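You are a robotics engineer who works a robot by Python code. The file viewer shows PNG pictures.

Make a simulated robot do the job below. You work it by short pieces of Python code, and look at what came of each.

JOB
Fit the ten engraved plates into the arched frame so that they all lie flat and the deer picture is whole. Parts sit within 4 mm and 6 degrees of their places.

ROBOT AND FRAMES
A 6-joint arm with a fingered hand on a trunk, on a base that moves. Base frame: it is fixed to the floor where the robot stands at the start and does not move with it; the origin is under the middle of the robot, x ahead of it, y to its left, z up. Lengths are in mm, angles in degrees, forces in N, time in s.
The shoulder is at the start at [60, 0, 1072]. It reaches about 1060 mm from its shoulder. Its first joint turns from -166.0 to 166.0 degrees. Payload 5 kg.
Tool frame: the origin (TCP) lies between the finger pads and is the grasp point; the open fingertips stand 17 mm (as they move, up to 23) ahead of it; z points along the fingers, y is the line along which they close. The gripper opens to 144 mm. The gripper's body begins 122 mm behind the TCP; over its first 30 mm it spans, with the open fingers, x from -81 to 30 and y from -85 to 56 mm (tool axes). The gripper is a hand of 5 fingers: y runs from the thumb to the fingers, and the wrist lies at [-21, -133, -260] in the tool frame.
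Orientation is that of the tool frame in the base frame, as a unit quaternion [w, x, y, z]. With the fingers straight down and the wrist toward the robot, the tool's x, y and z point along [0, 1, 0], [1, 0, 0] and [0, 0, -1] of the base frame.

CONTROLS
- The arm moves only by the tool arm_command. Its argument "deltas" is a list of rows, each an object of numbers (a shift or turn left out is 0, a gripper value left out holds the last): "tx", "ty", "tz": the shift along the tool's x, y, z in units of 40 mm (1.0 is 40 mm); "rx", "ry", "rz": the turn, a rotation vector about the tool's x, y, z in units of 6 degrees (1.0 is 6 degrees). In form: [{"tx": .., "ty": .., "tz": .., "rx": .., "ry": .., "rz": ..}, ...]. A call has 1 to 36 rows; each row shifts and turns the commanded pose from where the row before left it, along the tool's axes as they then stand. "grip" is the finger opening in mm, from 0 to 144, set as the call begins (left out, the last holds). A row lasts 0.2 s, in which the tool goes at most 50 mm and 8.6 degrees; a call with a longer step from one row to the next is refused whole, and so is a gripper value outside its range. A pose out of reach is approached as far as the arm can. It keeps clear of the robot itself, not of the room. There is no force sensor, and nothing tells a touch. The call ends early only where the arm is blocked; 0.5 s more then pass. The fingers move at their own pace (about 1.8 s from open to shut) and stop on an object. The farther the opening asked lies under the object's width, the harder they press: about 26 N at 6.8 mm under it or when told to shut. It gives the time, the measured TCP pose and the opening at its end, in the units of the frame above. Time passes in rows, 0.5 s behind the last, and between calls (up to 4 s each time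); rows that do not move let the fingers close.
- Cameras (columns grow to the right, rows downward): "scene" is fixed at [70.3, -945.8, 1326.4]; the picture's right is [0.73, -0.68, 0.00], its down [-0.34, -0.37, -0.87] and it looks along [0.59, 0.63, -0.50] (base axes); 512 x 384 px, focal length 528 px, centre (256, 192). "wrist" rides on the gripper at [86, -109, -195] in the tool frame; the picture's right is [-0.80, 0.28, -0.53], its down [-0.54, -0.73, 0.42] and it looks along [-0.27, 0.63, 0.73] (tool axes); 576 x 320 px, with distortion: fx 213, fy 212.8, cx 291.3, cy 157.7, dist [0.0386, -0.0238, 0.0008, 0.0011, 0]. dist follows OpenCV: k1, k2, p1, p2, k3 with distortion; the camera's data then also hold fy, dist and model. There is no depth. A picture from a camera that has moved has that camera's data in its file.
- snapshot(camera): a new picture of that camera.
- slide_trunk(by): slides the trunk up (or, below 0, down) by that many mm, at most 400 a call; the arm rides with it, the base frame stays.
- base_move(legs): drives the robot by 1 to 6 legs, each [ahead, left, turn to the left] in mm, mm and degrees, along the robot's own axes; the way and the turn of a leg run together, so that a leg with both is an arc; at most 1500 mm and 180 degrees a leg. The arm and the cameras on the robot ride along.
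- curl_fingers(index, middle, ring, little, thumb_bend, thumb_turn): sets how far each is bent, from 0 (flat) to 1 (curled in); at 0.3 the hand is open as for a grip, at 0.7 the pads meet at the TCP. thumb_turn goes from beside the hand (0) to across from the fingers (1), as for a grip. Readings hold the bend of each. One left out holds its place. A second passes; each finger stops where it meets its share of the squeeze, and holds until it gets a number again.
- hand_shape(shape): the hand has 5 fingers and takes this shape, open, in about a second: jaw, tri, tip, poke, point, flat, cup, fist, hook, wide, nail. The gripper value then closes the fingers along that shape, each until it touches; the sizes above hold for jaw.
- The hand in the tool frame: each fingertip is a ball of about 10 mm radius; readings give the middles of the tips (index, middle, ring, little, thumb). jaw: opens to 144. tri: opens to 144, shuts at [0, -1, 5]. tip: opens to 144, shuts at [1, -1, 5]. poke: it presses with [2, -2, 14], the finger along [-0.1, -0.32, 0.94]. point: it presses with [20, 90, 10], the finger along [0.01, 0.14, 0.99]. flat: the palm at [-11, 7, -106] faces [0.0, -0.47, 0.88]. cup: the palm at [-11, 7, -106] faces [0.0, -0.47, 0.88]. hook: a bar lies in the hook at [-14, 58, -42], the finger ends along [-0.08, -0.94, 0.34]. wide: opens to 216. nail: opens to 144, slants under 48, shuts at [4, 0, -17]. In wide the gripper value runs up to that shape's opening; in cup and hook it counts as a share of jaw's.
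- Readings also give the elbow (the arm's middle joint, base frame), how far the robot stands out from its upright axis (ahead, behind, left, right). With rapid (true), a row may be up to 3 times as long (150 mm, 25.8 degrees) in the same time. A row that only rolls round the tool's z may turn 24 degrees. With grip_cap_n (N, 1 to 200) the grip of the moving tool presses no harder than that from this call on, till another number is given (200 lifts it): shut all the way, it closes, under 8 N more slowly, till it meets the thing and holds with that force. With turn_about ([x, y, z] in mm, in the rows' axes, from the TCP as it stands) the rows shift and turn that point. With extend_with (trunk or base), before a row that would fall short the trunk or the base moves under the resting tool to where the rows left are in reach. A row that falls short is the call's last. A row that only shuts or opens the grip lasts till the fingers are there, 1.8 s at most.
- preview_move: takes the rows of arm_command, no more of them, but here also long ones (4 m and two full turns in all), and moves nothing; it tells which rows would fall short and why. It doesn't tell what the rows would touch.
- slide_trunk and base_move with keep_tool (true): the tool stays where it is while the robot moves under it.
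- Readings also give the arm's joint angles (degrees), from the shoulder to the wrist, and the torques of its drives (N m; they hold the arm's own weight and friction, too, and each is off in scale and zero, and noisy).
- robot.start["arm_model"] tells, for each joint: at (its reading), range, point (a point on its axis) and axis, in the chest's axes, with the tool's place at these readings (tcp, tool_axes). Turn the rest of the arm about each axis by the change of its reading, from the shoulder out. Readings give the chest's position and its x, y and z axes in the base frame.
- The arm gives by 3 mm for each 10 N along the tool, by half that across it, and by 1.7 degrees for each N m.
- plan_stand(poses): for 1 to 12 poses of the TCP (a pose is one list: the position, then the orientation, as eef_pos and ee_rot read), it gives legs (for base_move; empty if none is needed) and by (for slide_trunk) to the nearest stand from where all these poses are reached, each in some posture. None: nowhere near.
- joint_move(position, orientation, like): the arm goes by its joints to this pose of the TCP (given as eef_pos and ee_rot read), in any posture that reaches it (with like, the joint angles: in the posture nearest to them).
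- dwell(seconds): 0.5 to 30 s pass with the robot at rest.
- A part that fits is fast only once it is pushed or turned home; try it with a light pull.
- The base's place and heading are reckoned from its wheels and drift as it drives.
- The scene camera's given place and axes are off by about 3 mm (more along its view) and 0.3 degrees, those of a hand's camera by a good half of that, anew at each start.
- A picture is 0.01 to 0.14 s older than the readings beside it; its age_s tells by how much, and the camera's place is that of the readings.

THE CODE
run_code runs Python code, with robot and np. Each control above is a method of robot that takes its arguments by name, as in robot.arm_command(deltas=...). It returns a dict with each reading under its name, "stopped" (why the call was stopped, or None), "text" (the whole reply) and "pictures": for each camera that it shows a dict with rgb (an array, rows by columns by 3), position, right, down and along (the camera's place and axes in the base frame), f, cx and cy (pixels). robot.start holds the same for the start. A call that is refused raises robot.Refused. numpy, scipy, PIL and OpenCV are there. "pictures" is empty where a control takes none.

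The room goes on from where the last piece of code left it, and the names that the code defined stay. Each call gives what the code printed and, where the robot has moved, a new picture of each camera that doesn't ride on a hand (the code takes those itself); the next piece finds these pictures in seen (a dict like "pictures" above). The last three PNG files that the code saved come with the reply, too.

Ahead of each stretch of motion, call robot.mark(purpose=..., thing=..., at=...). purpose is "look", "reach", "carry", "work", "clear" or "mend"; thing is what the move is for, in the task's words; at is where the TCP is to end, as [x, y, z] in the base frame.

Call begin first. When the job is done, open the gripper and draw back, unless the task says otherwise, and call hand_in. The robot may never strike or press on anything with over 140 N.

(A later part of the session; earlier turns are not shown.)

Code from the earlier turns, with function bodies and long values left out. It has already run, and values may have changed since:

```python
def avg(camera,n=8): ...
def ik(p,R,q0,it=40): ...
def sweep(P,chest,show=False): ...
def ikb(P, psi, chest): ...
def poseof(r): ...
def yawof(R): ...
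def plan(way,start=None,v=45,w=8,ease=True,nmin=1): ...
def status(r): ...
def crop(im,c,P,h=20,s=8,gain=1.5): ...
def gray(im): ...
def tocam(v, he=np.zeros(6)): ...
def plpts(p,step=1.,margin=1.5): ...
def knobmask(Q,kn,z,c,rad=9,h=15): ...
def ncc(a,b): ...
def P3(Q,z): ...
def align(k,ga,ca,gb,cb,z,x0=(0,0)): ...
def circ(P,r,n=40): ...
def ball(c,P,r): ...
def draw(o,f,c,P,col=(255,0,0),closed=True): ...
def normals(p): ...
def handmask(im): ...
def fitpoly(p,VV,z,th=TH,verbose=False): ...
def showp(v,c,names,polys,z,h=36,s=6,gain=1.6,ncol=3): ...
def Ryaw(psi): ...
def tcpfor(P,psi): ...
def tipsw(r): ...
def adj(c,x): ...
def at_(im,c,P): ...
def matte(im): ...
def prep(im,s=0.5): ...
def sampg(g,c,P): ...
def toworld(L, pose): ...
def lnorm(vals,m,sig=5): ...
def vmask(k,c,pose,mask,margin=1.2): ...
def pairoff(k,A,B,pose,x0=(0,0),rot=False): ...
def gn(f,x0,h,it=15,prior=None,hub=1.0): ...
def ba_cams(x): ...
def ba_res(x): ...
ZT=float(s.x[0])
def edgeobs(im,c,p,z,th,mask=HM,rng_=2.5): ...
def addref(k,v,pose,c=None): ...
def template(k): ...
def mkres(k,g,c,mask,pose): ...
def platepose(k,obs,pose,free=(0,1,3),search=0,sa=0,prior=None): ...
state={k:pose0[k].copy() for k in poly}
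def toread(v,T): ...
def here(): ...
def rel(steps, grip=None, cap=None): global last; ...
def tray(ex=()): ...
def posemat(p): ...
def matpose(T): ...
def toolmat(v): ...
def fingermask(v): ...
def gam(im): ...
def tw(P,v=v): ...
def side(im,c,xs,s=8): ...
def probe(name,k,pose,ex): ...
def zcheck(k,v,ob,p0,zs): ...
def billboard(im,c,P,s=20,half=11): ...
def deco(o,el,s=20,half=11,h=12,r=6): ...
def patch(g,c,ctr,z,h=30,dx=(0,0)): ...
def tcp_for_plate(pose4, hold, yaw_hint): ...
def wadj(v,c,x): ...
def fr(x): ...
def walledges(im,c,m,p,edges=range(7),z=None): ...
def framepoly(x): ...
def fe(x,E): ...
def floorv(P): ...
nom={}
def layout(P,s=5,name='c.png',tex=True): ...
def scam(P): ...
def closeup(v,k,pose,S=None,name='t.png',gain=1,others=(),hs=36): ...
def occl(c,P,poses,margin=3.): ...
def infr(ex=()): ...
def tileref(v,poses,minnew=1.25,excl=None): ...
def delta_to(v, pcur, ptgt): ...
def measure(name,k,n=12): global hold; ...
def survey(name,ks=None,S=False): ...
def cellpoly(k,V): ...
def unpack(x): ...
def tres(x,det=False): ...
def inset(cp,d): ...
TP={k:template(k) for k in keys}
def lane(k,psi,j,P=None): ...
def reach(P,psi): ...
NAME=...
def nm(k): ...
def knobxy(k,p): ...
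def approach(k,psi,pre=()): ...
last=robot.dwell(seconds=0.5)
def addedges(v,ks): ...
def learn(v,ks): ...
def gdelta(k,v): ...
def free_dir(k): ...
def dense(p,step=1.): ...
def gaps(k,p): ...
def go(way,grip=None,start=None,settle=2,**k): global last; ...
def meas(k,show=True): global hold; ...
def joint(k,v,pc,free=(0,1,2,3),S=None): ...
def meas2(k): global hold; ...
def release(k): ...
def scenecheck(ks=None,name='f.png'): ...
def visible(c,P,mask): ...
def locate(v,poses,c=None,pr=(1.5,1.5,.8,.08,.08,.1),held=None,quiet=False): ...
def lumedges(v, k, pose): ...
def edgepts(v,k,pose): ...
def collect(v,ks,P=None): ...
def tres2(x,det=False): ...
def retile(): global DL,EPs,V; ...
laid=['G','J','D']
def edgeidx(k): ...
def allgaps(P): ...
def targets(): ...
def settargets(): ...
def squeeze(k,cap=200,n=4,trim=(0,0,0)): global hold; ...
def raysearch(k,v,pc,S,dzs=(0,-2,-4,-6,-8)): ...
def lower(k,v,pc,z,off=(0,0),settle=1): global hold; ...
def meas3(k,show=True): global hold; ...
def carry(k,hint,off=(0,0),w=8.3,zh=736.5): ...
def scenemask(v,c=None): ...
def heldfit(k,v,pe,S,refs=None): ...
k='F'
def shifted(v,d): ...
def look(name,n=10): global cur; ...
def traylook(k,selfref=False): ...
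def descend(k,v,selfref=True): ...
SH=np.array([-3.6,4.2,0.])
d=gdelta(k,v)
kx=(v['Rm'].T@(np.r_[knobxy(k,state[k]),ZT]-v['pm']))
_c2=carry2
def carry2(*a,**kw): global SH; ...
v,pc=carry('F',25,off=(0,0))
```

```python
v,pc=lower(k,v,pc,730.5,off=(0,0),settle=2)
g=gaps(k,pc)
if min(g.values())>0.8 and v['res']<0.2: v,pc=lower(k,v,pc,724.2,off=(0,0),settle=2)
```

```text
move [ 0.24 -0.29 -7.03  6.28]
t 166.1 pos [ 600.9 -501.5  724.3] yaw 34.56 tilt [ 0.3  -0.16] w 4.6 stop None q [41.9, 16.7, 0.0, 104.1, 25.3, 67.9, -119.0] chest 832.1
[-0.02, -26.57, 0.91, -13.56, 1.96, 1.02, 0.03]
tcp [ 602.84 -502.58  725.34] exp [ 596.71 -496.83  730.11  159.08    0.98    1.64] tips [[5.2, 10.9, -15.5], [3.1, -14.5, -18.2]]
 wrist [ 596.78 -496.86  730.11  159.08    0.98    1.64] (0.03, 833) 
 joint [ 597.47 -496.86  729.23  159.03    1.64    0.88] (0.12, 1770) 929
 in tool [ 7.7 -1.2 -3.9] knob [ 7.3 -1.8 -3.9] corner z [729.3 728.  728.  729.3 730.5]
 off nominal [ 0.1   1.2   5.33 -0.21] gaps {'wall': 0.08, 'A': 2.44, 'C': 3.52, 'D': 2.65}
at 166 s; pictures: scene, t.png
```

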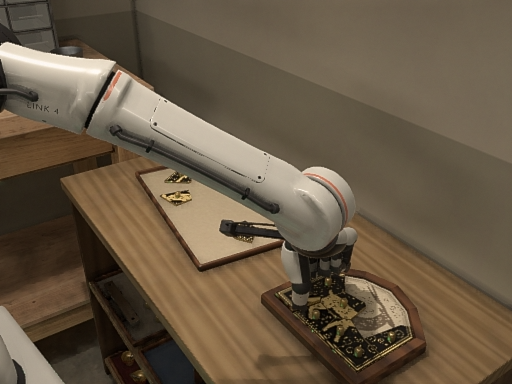

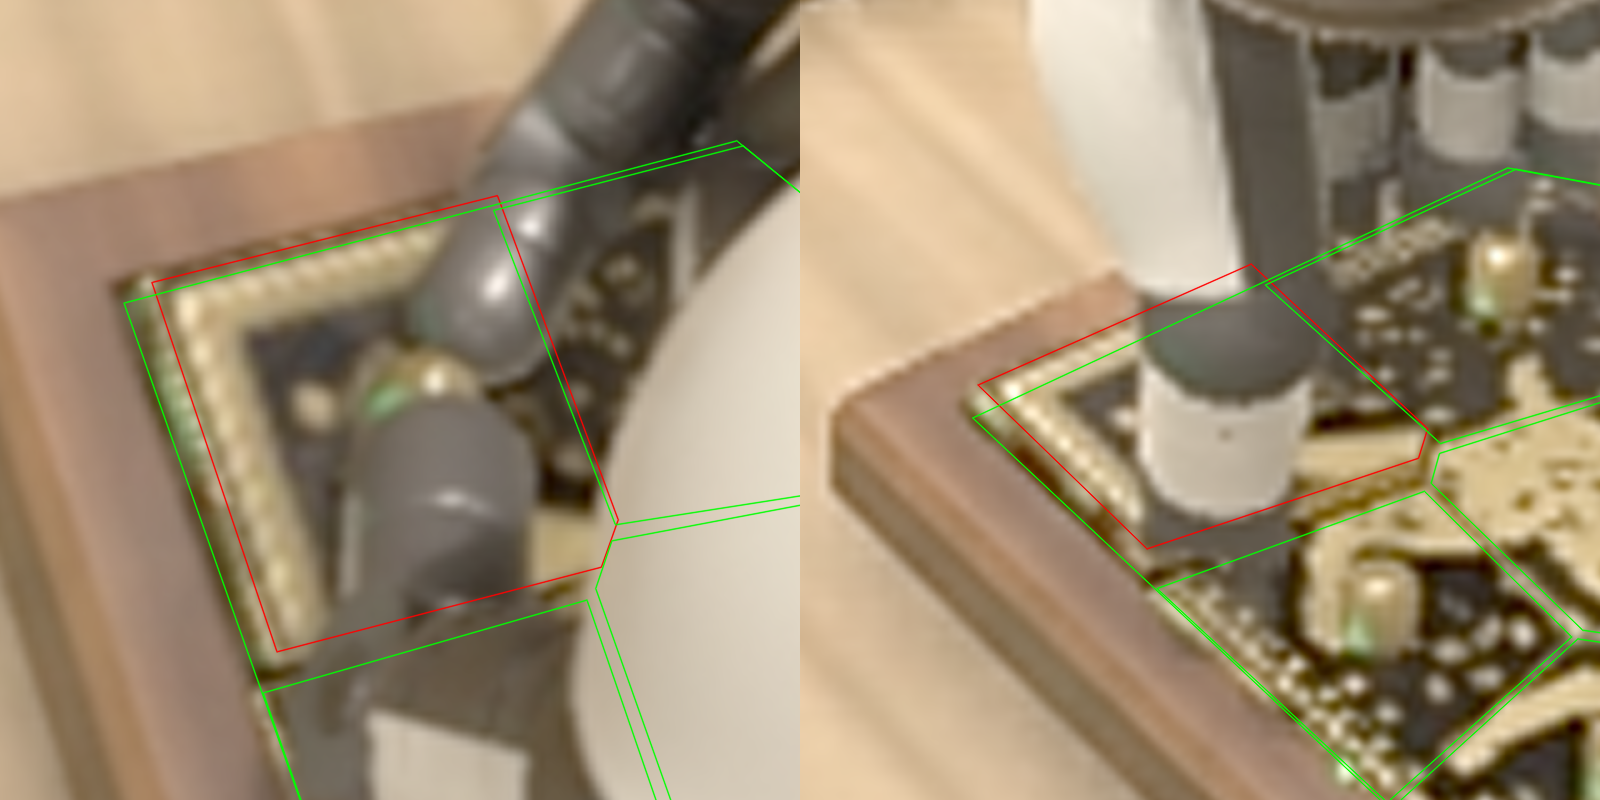

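```python
tg=nom[k].copy();tg[:2]+=[0.4,-0.5];print(gaps(k,tg))
hold=np.linalg.inv(toolmat(v))@posemat(pc);tg[2]=724.0;d=delta_to(v,pc,tg);print(d)
rel([(d[0],d[1],0,d[3]),(0,0,0),(0,0,d[2]*.3),(0,0,d[2]*.4),(0,0,d[2]*.3),(0,0,0)]);print(last['joint torques'])
v,pc=meas3(k)
```

```text
{'wall': 1.75, 'A': 0.82, 'C': 2.06, 'D': 1.94}
[ 0.31788295 -1.67761319 -5.23230098  0.20739581]
t 167.4 pos [ 600.5 -503.4  718.7] yaw 35.08 tilt [ 0.2  -0.11] w 4.5 stop None q [41.9, 17.5, 0.0, 103.9, 25.5, 67.9, -119.8] chest 832.1
[-0.1, -26.77, 1.1, -13.34, 1.98, 1.12, -0.02]
tcp [ 603.47 -503.69  719.64] exp [ 598.05 -498.03  723.55  159.52    1.71    0.97] tips [[5.2, 10.9, -15.5], [3.1, -14.5, -18.2]]
 wrist [ 597.76 -498.16  723.55  159.85    1.71    0.97] (0.03, 835) 
 joint [ 5.9830e+02 -4.9817e+02  7.2319e+02  1.5937e+02  2.0000e-02  1.2000e-01] (0.13, 1783) 936
 in tool [ 7.5 -1.  -3.6] knob [ 7.  -1.7 -3.6] corner z [723.1 723.1 723.1 723.3 723.3]
 off nominal [ 0.94 -0.11 -0.71  0.13] gaps {'wall': 1.21, 'A': 0.91, 'C': 2.65, 'D': 1.43}
at 167 s; pictures: scene, t.png
```

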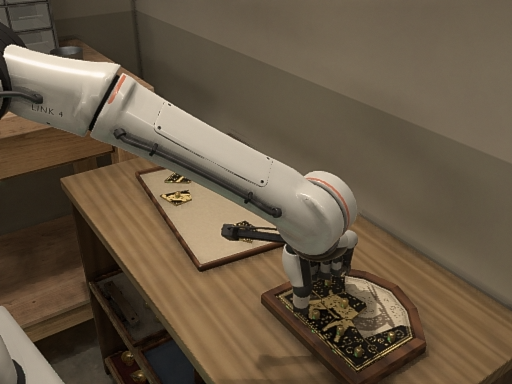

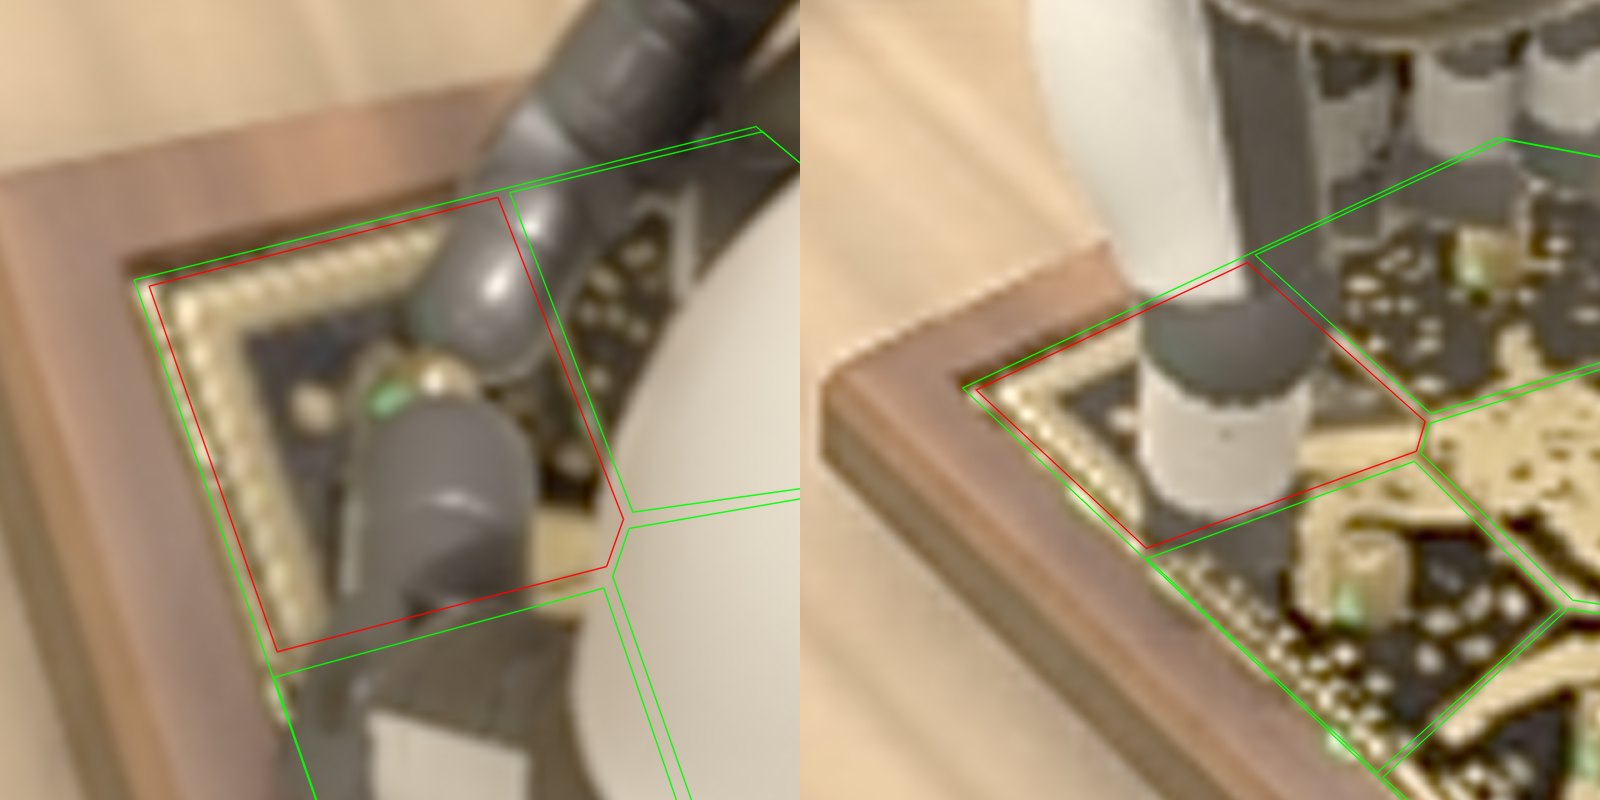

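```python
v=release('F');laid.append('F')
if np.abs(state['F']-nom['F'])[:2].max()<2:
    k='H';GP=np.array([5.3,-1.5,0.]);SH=np.array([1.0,1.5,0.])
    v=approach('H',60)
    o=scenecheck()
```

```text
t 169.7 pos [ 600.2 -497.2  746.2] yaw 35.08 tilt [ 0.31 -0.16] w 20.6 stop None q [41.5, 15.0, 0.0, 103.0, 23.2, 70.5, -117.8] chest 832.1
locate [ 2.62 -0.02  1.81 -0.03 -0.02  0.  ] B:0.06 C:0.28 J:0.21 f8:0.09 f14:0.19 r15:0.08 r17:0.23
F [ 598.61 -498.81  723.9   159.95] (0.06, 1315) off nominal [ 1.25 -0.76  0.    0.71]
every row is in reach
t 172.2 pos [ 674.6 -268.3  727.9] yaw 60.09 tilt [-0.08  0.14] w 20.6 stop None q [15.9, 18.5, 0.0, 100.9, 24.2, 69.1, -117.6] chest 832.1
locate [-0.23  0.01 -0.34 -0.05  0.02 -0.16] E:0.23 I:0.09
tcp [ 674.52 -268.11  727.28] plate [ 6.6982e+02 -2.6774e+02  7.1172e+02 -2.3000e-01] (0.05, 1353) moved [-0.1  -0.4   0.   -0.23] knob in tool [ 3.74 -1.65 15.56]
 scene A off nominal [ 1.03 -1.13  0.32] 0.08 vs state [ 0.63 -1.14 -0.43]
 scene B off nominal [-0.09 -0.36  0.59] 0.06 vs state [-0.03 -0.03  0.03]
 scene C off nominal [-0.64 -0.98 -0.02] 0.11 vs state [-0.1  -0.09 -0.27]
 scene D off nominal [ 1.18 -0.34 -0.38] 0.27 vs state [-0.01  0.01 -0.05]
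 scene F off nominal [ 0.96 -1.13  0.72] 0.04 vs state [-0.28 -0.37  0.01]
 scene G off nominal [-0.62  0.56  0.08] 0.28 vs state [-0.04 -0.08 -0.15]
 scene J off nominal [ 0.   -0.04 -0.01] 0.17 vs state [ 0.01 -0.01  0.02]
at 172 s; pictures: scene, t.png, f.png
```

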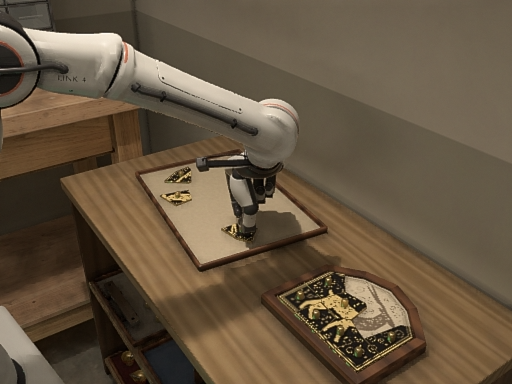

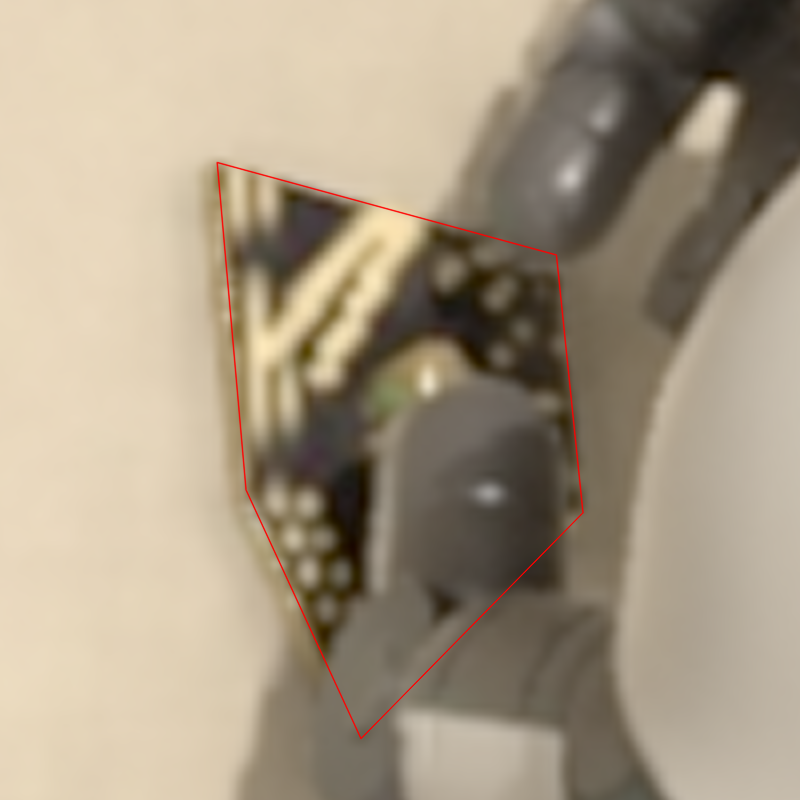

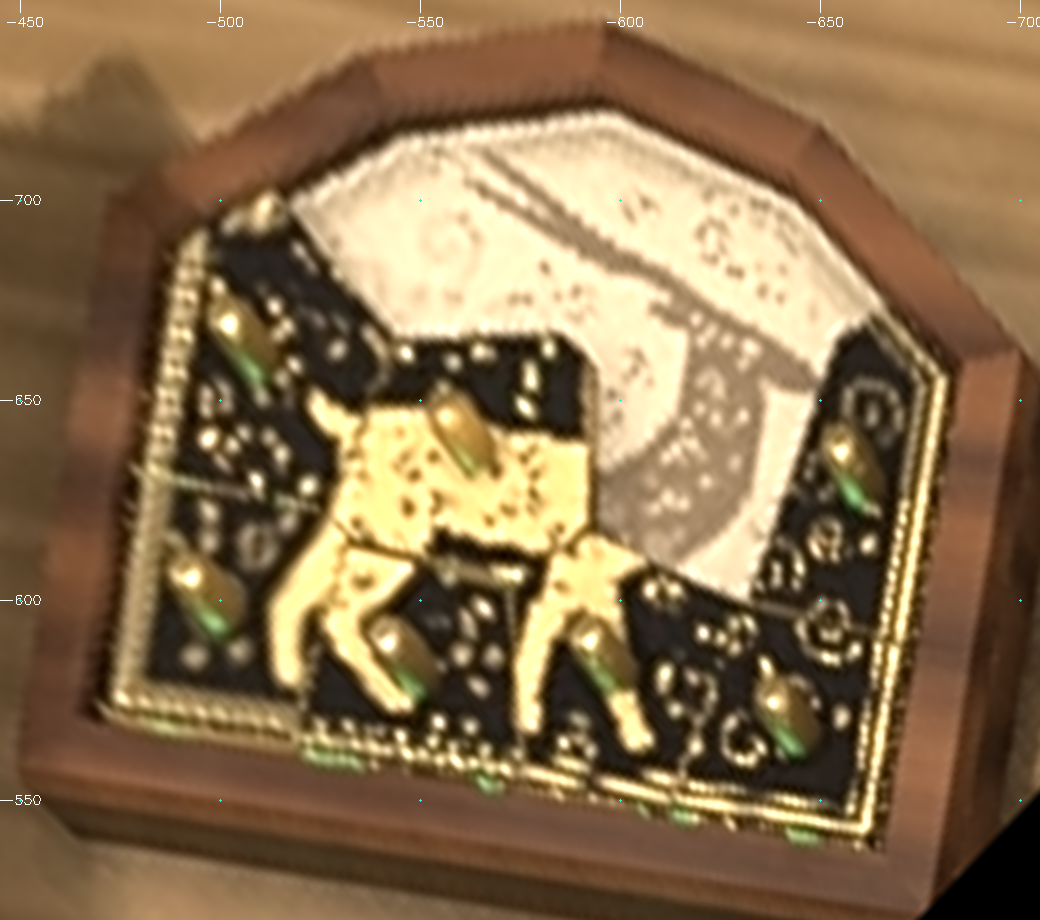

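```python
for j in o: state[j]=o[j].copy() if j=='A' else 0.5*(state[j][:4]+o[j])
settargets();print(free_dir('H'))
v=descend(k,v,selfref=False)
```

```text
targets {'E': [0.0, -0.7, -0.1], 'H': [0.4, -1.1, 0.0], 'I': [0.2, -0.7, 0.0]}
min gaps {'AH': 0.9, 'AE': 0.6, 'AI': 1.1, 'BG': 0.8, 'BC': 0.9, 'DF': 0.8, 'EJ': 1.2, 'IJ': 1.1, 'Bw2': 1.1, 'Cw2': 0.8, 'Dw0': 0.4, 'Dw4': 1.3, 'Ew1': 0.9, 'Ew2': 0.8, 'Gw2': 0.6, 'Hw1': 1.1, 'Jw1': 1.3, 'Jw2': 1.3}
(0.83, array([-1.8369702e-16, -1.0000000e+00]))
move [  1.26  -0.87 -21.97]
t 173.7 pos [ 677.  -269.7  705.5] yaw 60.09 tilt [-0.08  0.14] w 20.6 stop None q [15.8, 20.4, 0.0, 101.6, 26.0, 66.9, -118.9] chest 832.1
[-0.03, -27.03, 1.04, -12.52, 1.72, 0.95, 0.03]
locate [-0.94  0.64  0.46 -0.02  0.01 -0.13] E:0.21 I:0.09
tcp [ 676.66 -268.57  706.06] plate [ 6.6995e+02 -2.6793e+02  7.1172e+02 -3.0000e-02] (0.04, 1008) moved [ 0.13 -0.18  0.    0.19] knob in tool [ 5.68 -2.39 -5.64]
left [-0.76 -0.59 -0.76]
at 174 s; pictures: scene, t.png
```

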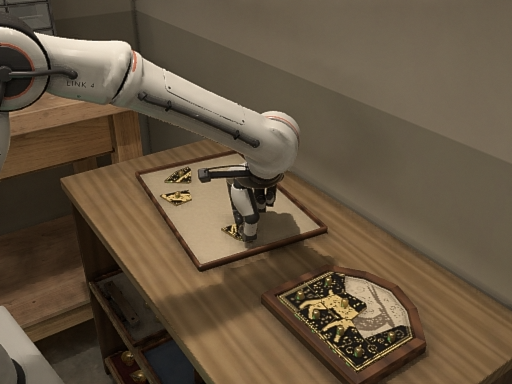

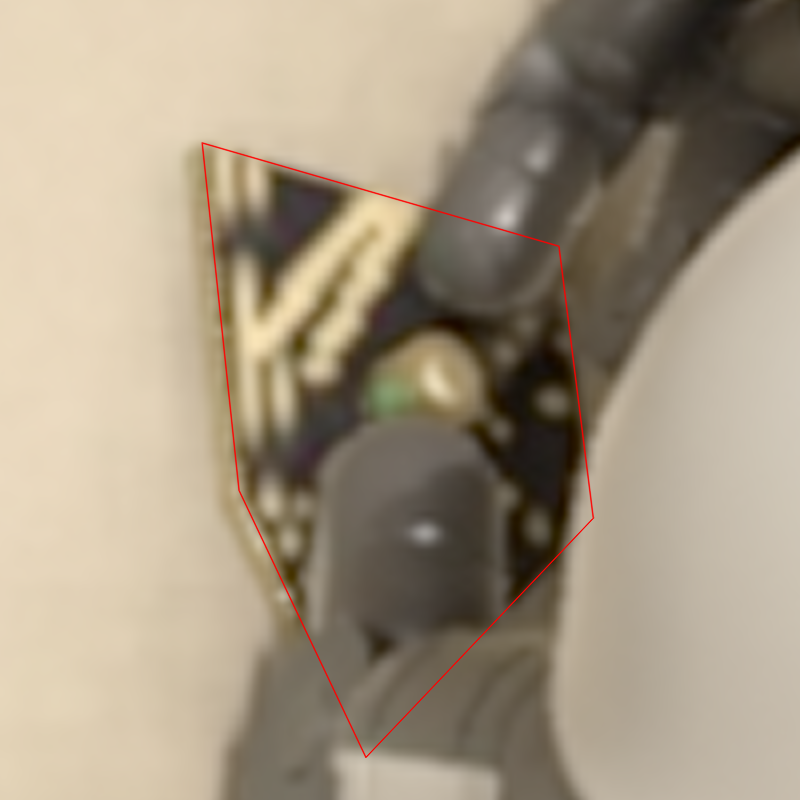

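```python
v=squeeze(k,cap=200,n=4,trim=(-0.4,-0.5,-0.6))
```

```text
t 175.2 pos [ 676.6 -271.2  706.7] yaw 60.09 tilt [-0.08  0.14] w 5.8 stop None q [15.9, 20.4, 0.0, 101.6, 26.1, 66.9, -119.0] chest 832.1
[-0.16, -26.63, 0.8, -11.92, 1.84, 1.03, -0.08] [[12.1, 10.9, -17.0], [1.2, -14.9, -18.6]]
locate [-1.19  0.28  0.42 -0.02  0.01 -0.17] E:0.20 I:0.09
tcp [ 676.92 -269.2   705.19] plate [ 670.6  -265.22  711.72    7.16] (1.55, 772) moved [0.65 2.7  0.   7.2 ] knob in tool [ 7.07  0.76 -6.51]
at 175 s; pictures: scene, t.png
```

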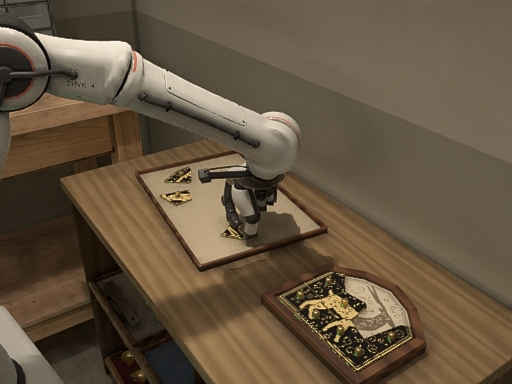

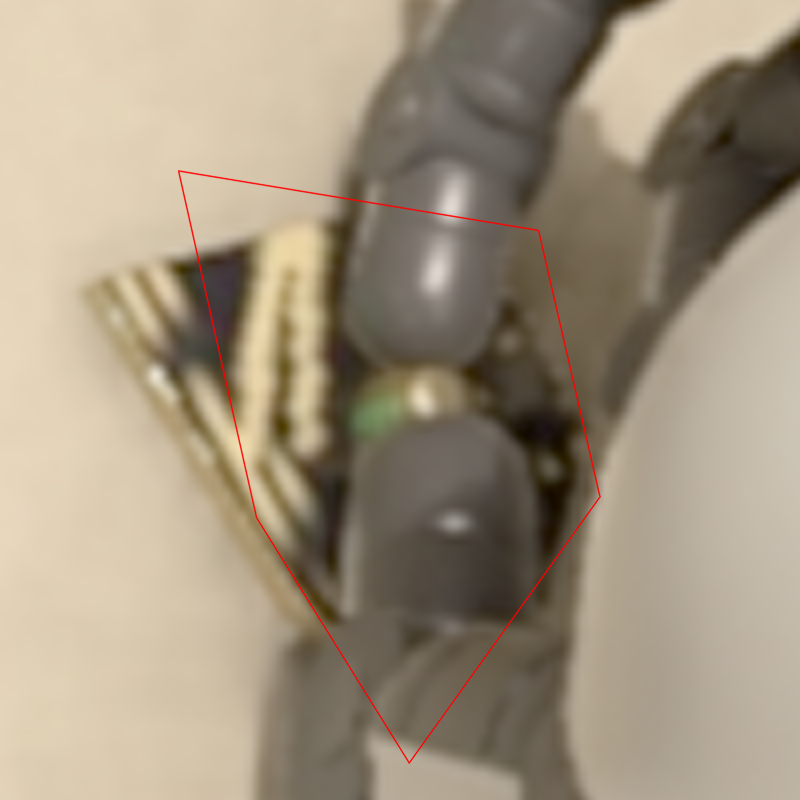

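```python
a=platepose(k,[(v['g'],v['cm'],v['m'])],[669,-268,ZT,28],search=3,sa=9);print(a);state[k]=a[0]
print('knob in tool',np.round(v['Rm'].T@(np.r_[knobxy(k,a[0]),ZT]-v['pm']),2),v['pm'])
hold=np.linalg.inv(toolmat(v))@posemat(state[k])
S,_,_=avg('scene',10);b=heldfit(k,v,np.r_[a[0],0,0],S);closeup(v,k,a[0],S)
```

```text
(array([ 668.14926977, -267.38461121,  711.72157821,   29.3927364 ]), 0.01, 873)
knob in tool [ 8.31 -2.22 -6.51] [ 676.91964755 -269.20452689  705.18688203]
 wrist [ 668.15 -267.38  711.72   29.39    0.      0.  ] (0.01, 873) 
 joint [ 667.44 -268.47  713.79   28.96   -1.21   -0.89] (0.18, 1729) 930
at 175 s; pictures: t.png
```

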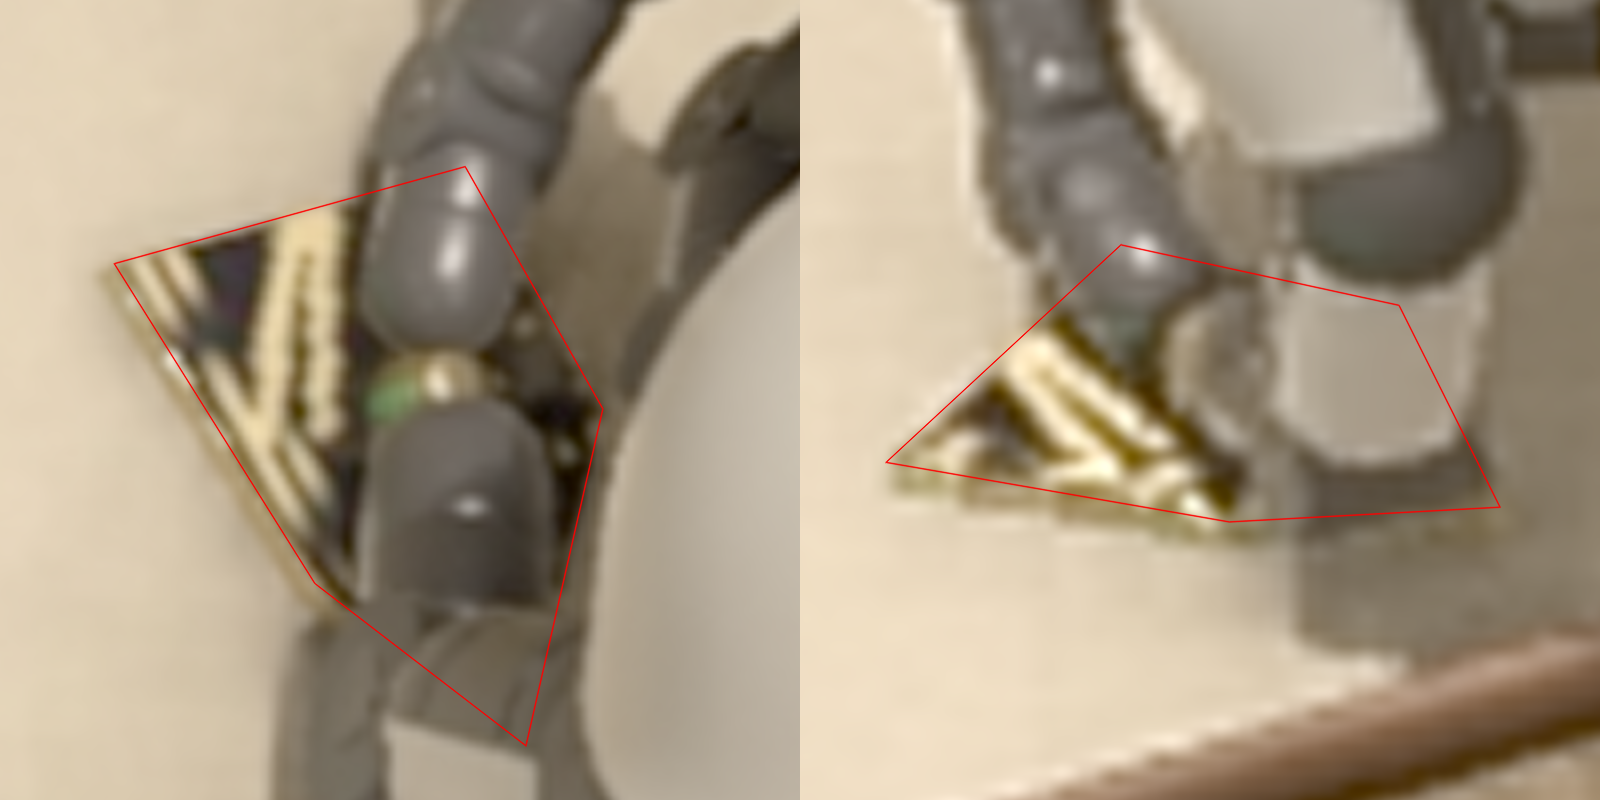

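```python
def lift(k):
    robot.mark(purpose='carry',thing=NAME[k],at=[round(float(nom[k][0])),round(float(nom[k][1])),718])
    rel([(0,0,3),(0,0,7),(0,0,9)]);return meas3(k)
def heldfit(k,v,pe,S,refs=None):
    sm=scenemask(v);ob=[(v['g'],v['cm'],v['m'])]
    w0=platepose(k,ob,pe)
    if w0[1]>0.2:
        for da in (-10,-20,-30,10,20):
            w1=platepose(k,ob,pe+np.r_[0,0,0,da,0,0],search=3,sa=3)
            if w1[1]<w0[1]: w0=w1
            if w0[1]<0.2: break
    c=scam(pe);n=(TP[k][0]&vmask(k,c,w0[0],sm,1.8)).sum();ob.append((prep(S,0.3),c,sm))
    if n<400: print(' wrist only',np.round(w0[0],2),w0[1:],n);return w0
    res=[]
    for dz in (0,-3,-6):
        p=w0[0].copy();C=v['cm']['C'];p[:3]+=(p[:3]-C)/(p[2]-C[2])*dz
        a=platepose(k,ob,p,free=(0,1,2,3));res.append(platepose(k,ob,a[0],free=(0,1,2,3,4,5)))
    b=min(res,key=lambda r:r[1]);print(' wrist',np.round(w0[0],2),w0[1:],'\n joint',np.round(b[0],2),b[1:],n)
    return b if b[1]<0.3 else w0
v,pc=lift(k)
if v['tips'][0][0]<9 and v['res']<0.3 and hold[2,3]<-2 and last['width']>3:
    v,pc=carry2(k,-120,off=(0,-2.5))
```

```text
t 176.2 pos [ 676.9 -269.6  724.9] yaw 60.09 tilt [0.03 0.11] w 4.8 stop None q [15.8, 19.1, 0.0, 100.6, 24.4, 68.9, -117.7] chest 832.1
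tcp [ 677.66 -268.19  723.74] exp [ 6.6889e+02 -2.6638e+02  7.3028e+02  2.9450e+01 -3.0000e-02  2.0000e-02] tips [[7.6, 11.3, -16.3], [4.1, -14.5, -18.1]]
 wrist [ 6.6847e+02 -2.6627e+02  7.3028e+02  3.9800e+00 -3.0000e-02  2.0000e-02] (0.04, 843) 
 joint [ 668.29 -266.89  730.18    3.69   -1.03    3.28] (0.19, 1840) 1003
 in tool [ 8.8 -3.6 -6.4] knob [ 8.3 -3.1 -6.4] corner z [731.5 731.8 731.2 728.  728.8]
every row is in reach 26 [ 687.6 -559.3  729.1 -116.6]
t 182.4 pos [ 687.2 -559.4  730.9] yaw -116.71 tilt [ 0.11 -0.03] w 4.9 stop None q [16.2, 35.0, 0.0, 75.5, -65.9, 95.4, 81.9] chest 832.1
tcp [ 686.57 -557.75  732.39] exp [ 696.01 -558.51  738.8  -172.95    1.31   -3.07] tips [[7.6, 11.3, -16.3], [4.2, -14.9, -17.7]]
 wrist [ 697.08 -558.82  738.8  -177.73    1.31   -3.07] (0.05, 908) 
 joint [ 6.9679e+02 -5.5913e+02  7.3818e+02 -1.7708e+02  3.0000e-01 -3.4400e+00] (0.18, 1594) 644
 in tool [ 9.8 -3.3 -5.8] knob [ 9.3 -2.9 -5.8] corner z [739.  739.7 739.6 736.2 736.5]
 off nominal [ 0.14 -1.3  14.28 -4.14] gaps {'wall': -0.6, 'A': -0.64, 'D': 1.91}
at 182 s; pictures: scene, t.png
```

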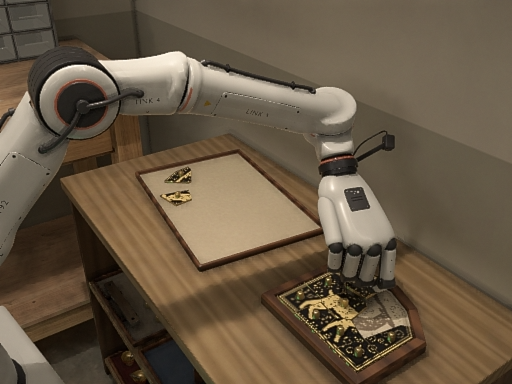

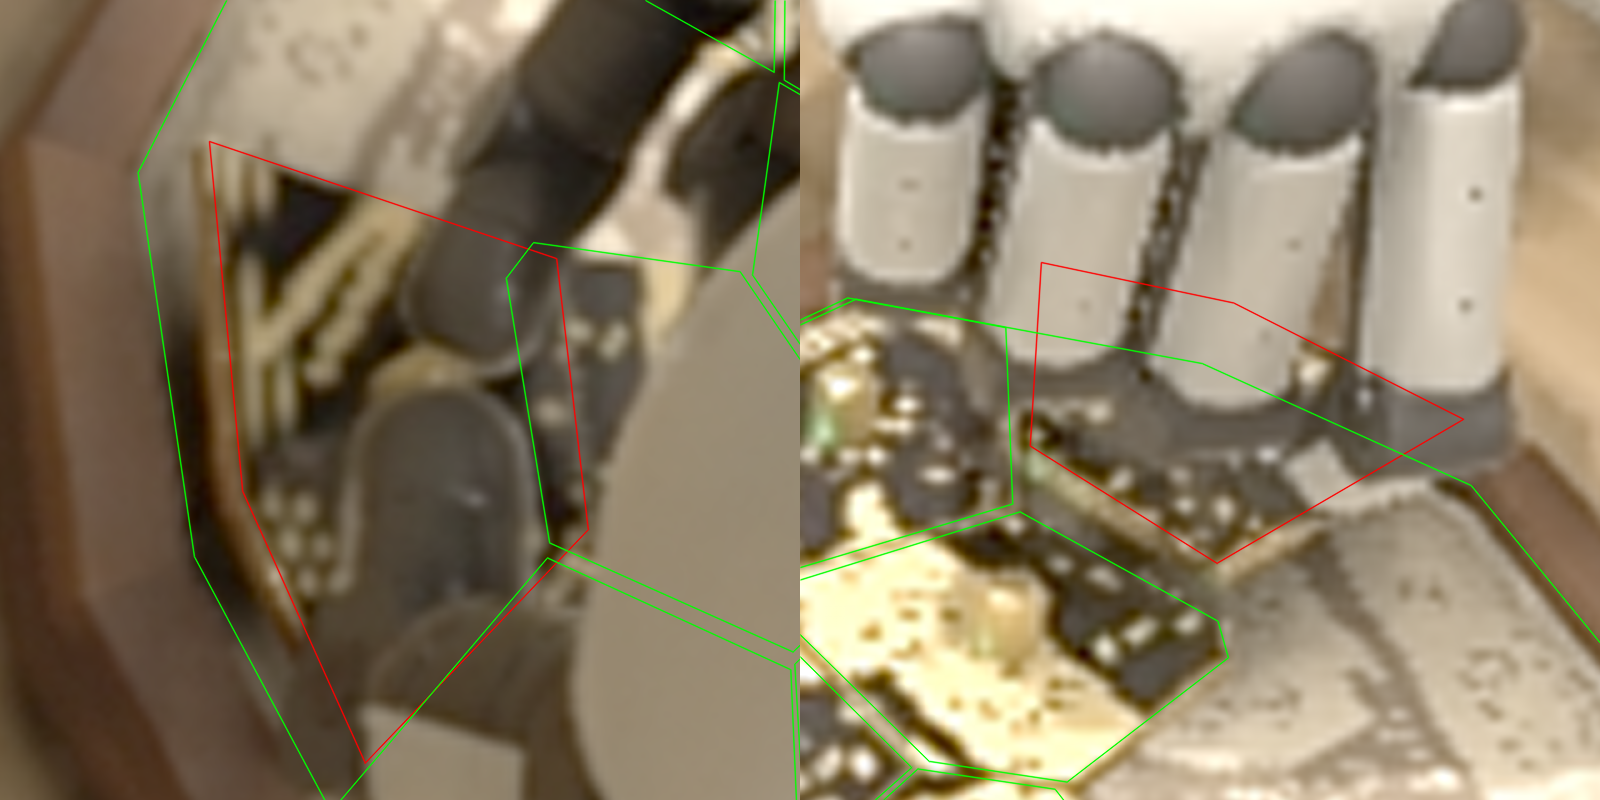

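```python
for off in [(0,0),(0,-1),(0,-2),(-0.3,-2),(0.3,-2),(0,-3)]:
    tg=nom[k].copy();tg[:2]+=off;print(off,gaps(k,tg))
v,pc=lower(k,v,pc,731.5,off=(0,-1.5),settle=2)
```

```text
(0, 0) {'wall': 0.86, 'A': 0.93, 'D': 1.51}
(0, -1) {'wall': 0.99, 'A': 0.88, 'D': 2.28}
(0, -2) {'wall': 1.12, 'A': 0.83, 'D': 3.05}
(-0.3, -2) {'wall': 1.41, 'A': 0.53, 'D': 2.86}
(0.3, -2) {'wall': 0.82, 'A': 1.13, 'D': 3.24}
(0, -3) {'wall': 1.24, 'A': 0.79, 'D': 3.82}
move [-0.21 -0.95 -6.68  4.14]
t 183.7 pos [ 688.5 -559.9  724.5] yaw -112.73 tilt [-0.25 -0.07] w 4.9 stop None q [16.3, 33.9, 0.0, 78.3, -65.1, 90.8, 81.6] chest 832.1
[-0.11, -32.44, 1.01, -14.41, -2.13, -0.26, 0.09]
tcp [ 685.86 -558.33  725.32] exp [ 6.9617e+02 -5.5897e+02  7.3107e+02 -1.7293e+02  6.0000e-01 -3.1800e+00] tips [[7.6, 11.3, -16.3], [4.2, -14.9, -17.7]]
 wrist [ 6.9622e+02 -5.5886e+02  7.3107e+02 -1.7325e+02  6.0000e-01 -3.1800e+00] (0.05, 912) 
 joint [ 6.9601e+02 -5.5915e+02  7.3091e+02 -1.7275e+02 -4.6000e-01 -2.4100e+00] (0.13, 1595) 672
 in tool [ 9.7 -3.1 -5.6] knob [ 9.2 -2.7 -5.6] corner z [730.8 731.8 732.4 729.9 729.5]
 off nominal [-0.64 -1.31  7.01  0.18] gaps {'wall': 1.58, 'A': 0.33, 'D': 2.01}
at 184 s; pictures: scene, t.png
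```

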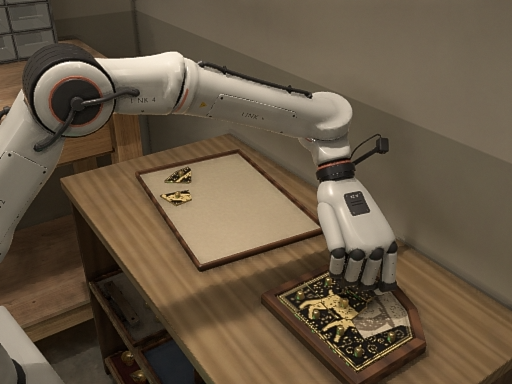

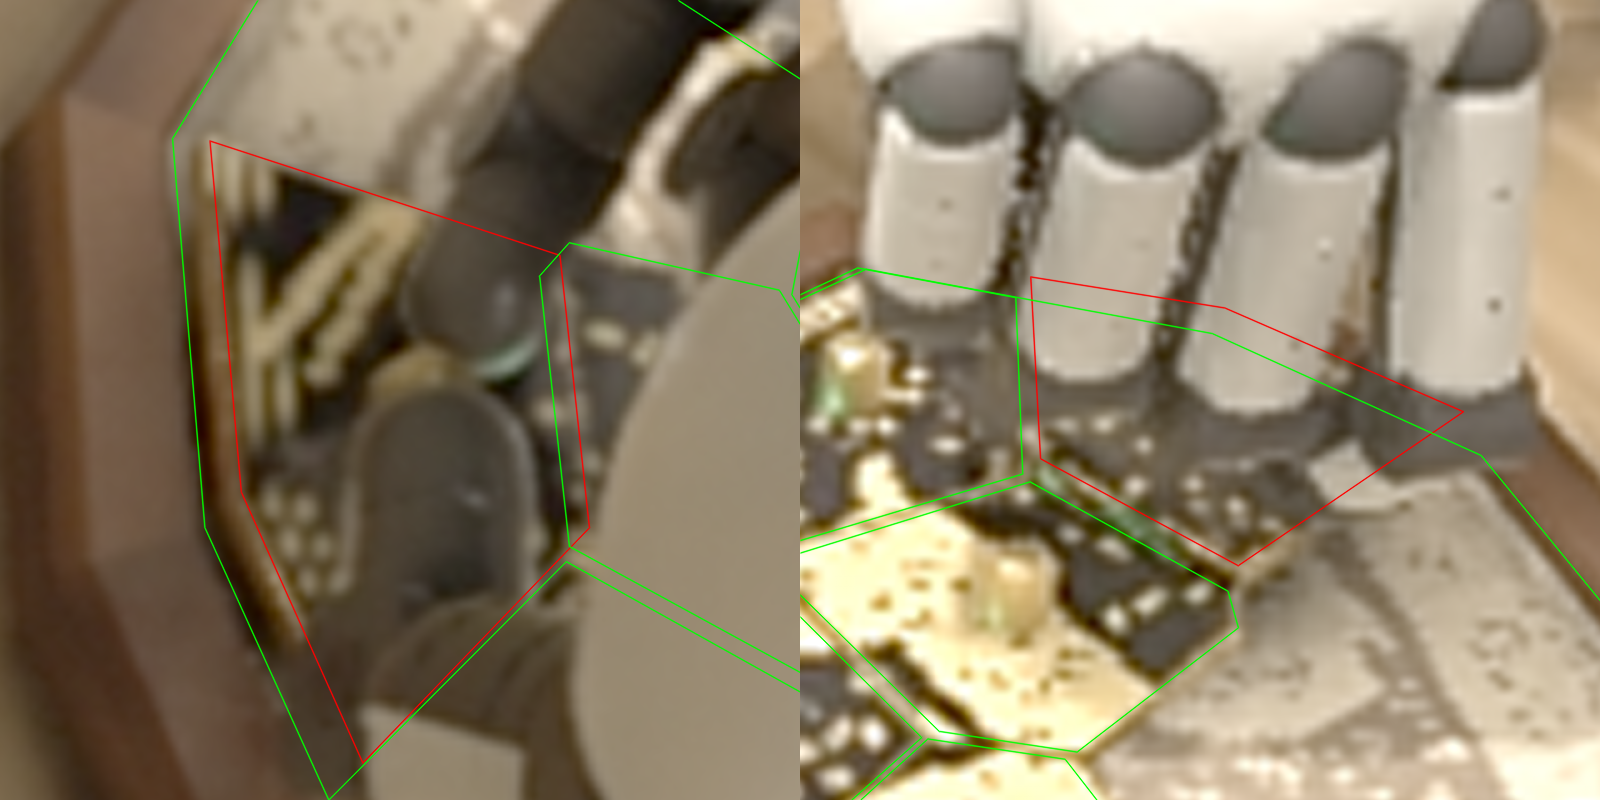

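```python
def sink(k,v,pc,off,z=724.0):
    global hold
    hold=np.linalg.inv(toolmat(v))@posemat(pc);tg=nom[k].copy();tg[:2]+=off;tg[2]=z;d=delta_to(v,pc,tg);print('move',np.round(d,2),gaps(k,tg))
    rel([(d[0],d[1],d[2]*.05,d[3]),(0,0,d[2]*.1),(0,0,d[2]*.3),(0,0,d[2]*.3),(0,0,d[2]*.25),(0,0,0)]);print(last['joint torques'])
    return meas3(k)
v,pc=sink(k,v,pc,(0.05,-1.0),z=724.2)
```

```text
move [ 0.69  0.34 -6.71 -0.18] {'wall': 0.94, 'A': 0.93, 'D': 2.31}
t 185.1 pos [ 688.7 -558.6  718.2] yaw -112.73 tilt [-0.27 -0.18] w 5.3 stop None q [16.2, 34.4, 0.0, 78.5, -64.9, 90.3, 82.3] chest 832.1
[-0.96, -32.15, 1.04, -14.17, -2.07, -0.6, 0.08]
tcp [ 687.17 -557.69  718.44] exp [ 6.9733e+02 -5.5852e+02  7.2400e+02 -1.7282e+02 -4.1000e-01 -2.3000e+00] tips [[7.6, 11.3, -16.3], [4.2, -14.9, -17.7]]
 wrist [ 6.9745e+02 -5.5820e+02  7.2400e+02 -1.7282e+02 -4.1000e-01 -2.3000e+00] (0.06, 907) 
 joint [ 6.9715e+02 -5.5845e+02  7.2395e+02 -1.7274e+02 -6.1000e-01 -5.1000e-01] (0.17, 1571) 662
 in tool [ 9.5 -3.1 -5.6] knob [ 9.  -2.7 -5.6] corner z [723.5 724.  724.5 724.  723.5]
 off nominal [ 0.51 -0.61  0.05  0.19] gaps {'wall': 0.32, 'A': 1.48, 'D': 2.19}
at 185 s; pictures: scene, t.png
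```

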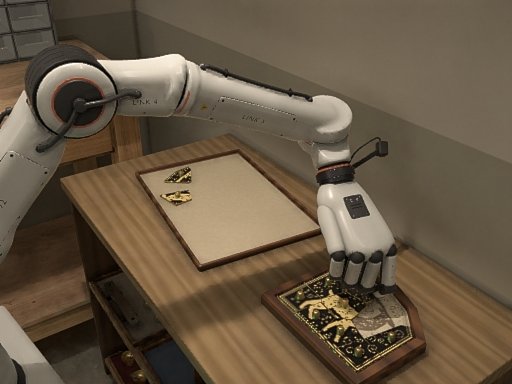

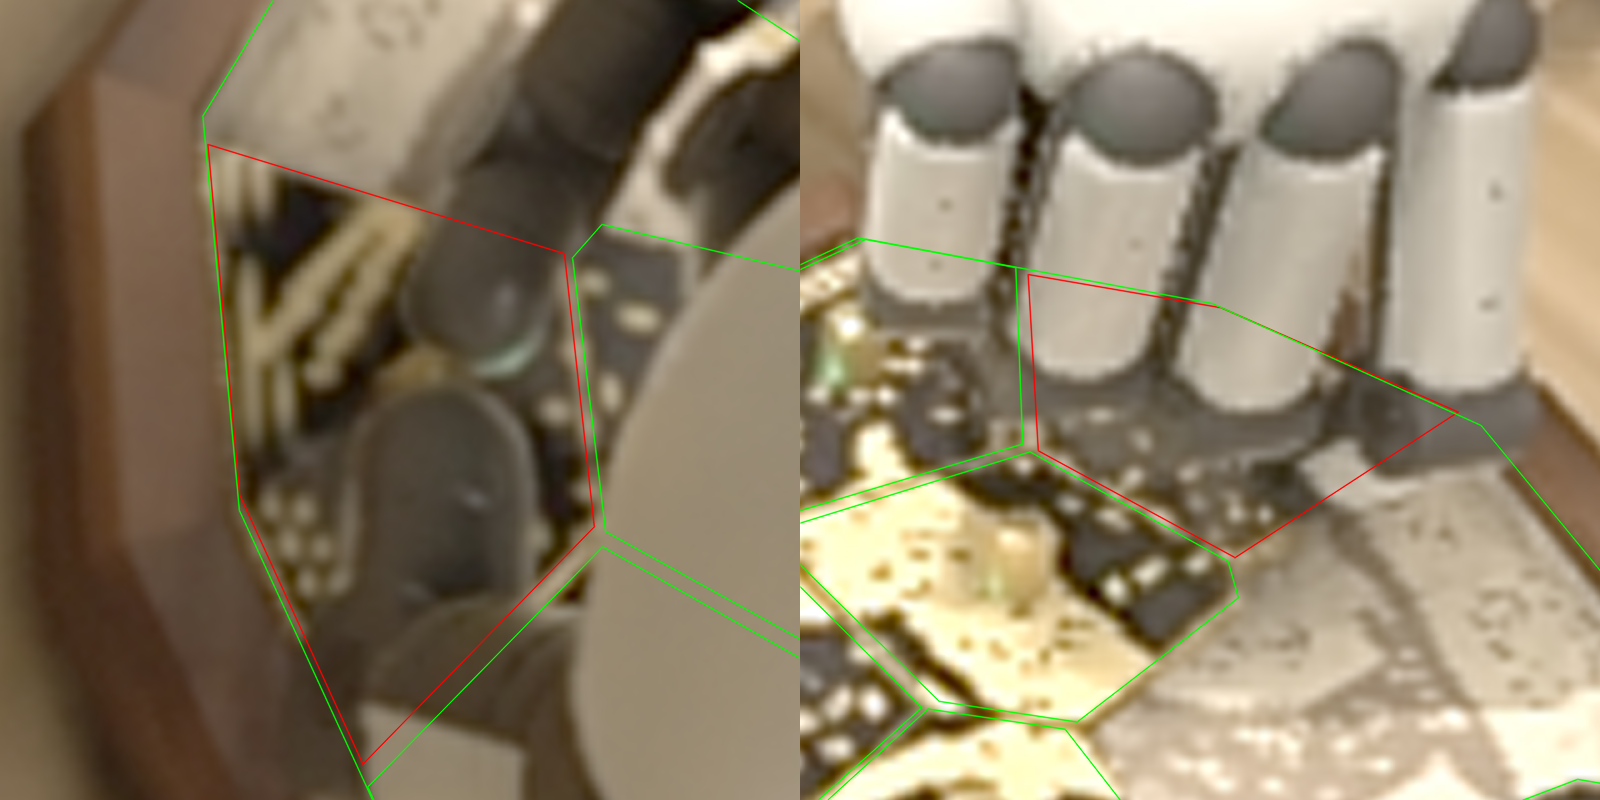

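```python
v,pc=lower(k,v,pc,723.9,off=(0.1,0.5),settle=2)
```

```text
move [-0.4   1.14 -0.05 -0.19]
t 185.9 pos [ 688.4 -558.1  718.2] yaw -113.07 tilt [-0.25 -0.07] w 5.3 stop None q [16.1, 34.6, 0.0, 78.3, -65.1, 90.8, 82.4] chest 832.1
[0.42, -32.9, 0.88, -13.16, -1.96, -0.26, 0.03]
tcp [ 686.95 -557.26  718.62] exp [ 6.9693e+02 -5.5810e+02  7.2414e+02 -1.7323e+02 -6.6000e-01 -5.6000e-01] tips [[7.6, 11.3, -16.3], [4.2, -14.9, -17.7]]
 wrist [ 6.9703e+02 -5.5801e+02  7.2414e+02 -1.7321e+02 -6.6000e-01 -5.6000e-01] (0.06, 911) 
 joint [ 6.9693e+02 -5.5814e+02  7.2407e+02 -1.7305e+02 -5.1000e-01 -2.8000e-01] (0.15, 1574) 659
 in tool [ 9.5 -3.1 -5.5] knob [ 9.  -2.7 -5.5] corner z [723.7 724.1 724.5 724.2 723.8]
 off nominal [ 0.28 -0.3   0.17 -0.12] gaps {'wall': 0.61, 'A': 1.13, 'D': 1.99}
at 186 s; pictures: scene, t.png
```

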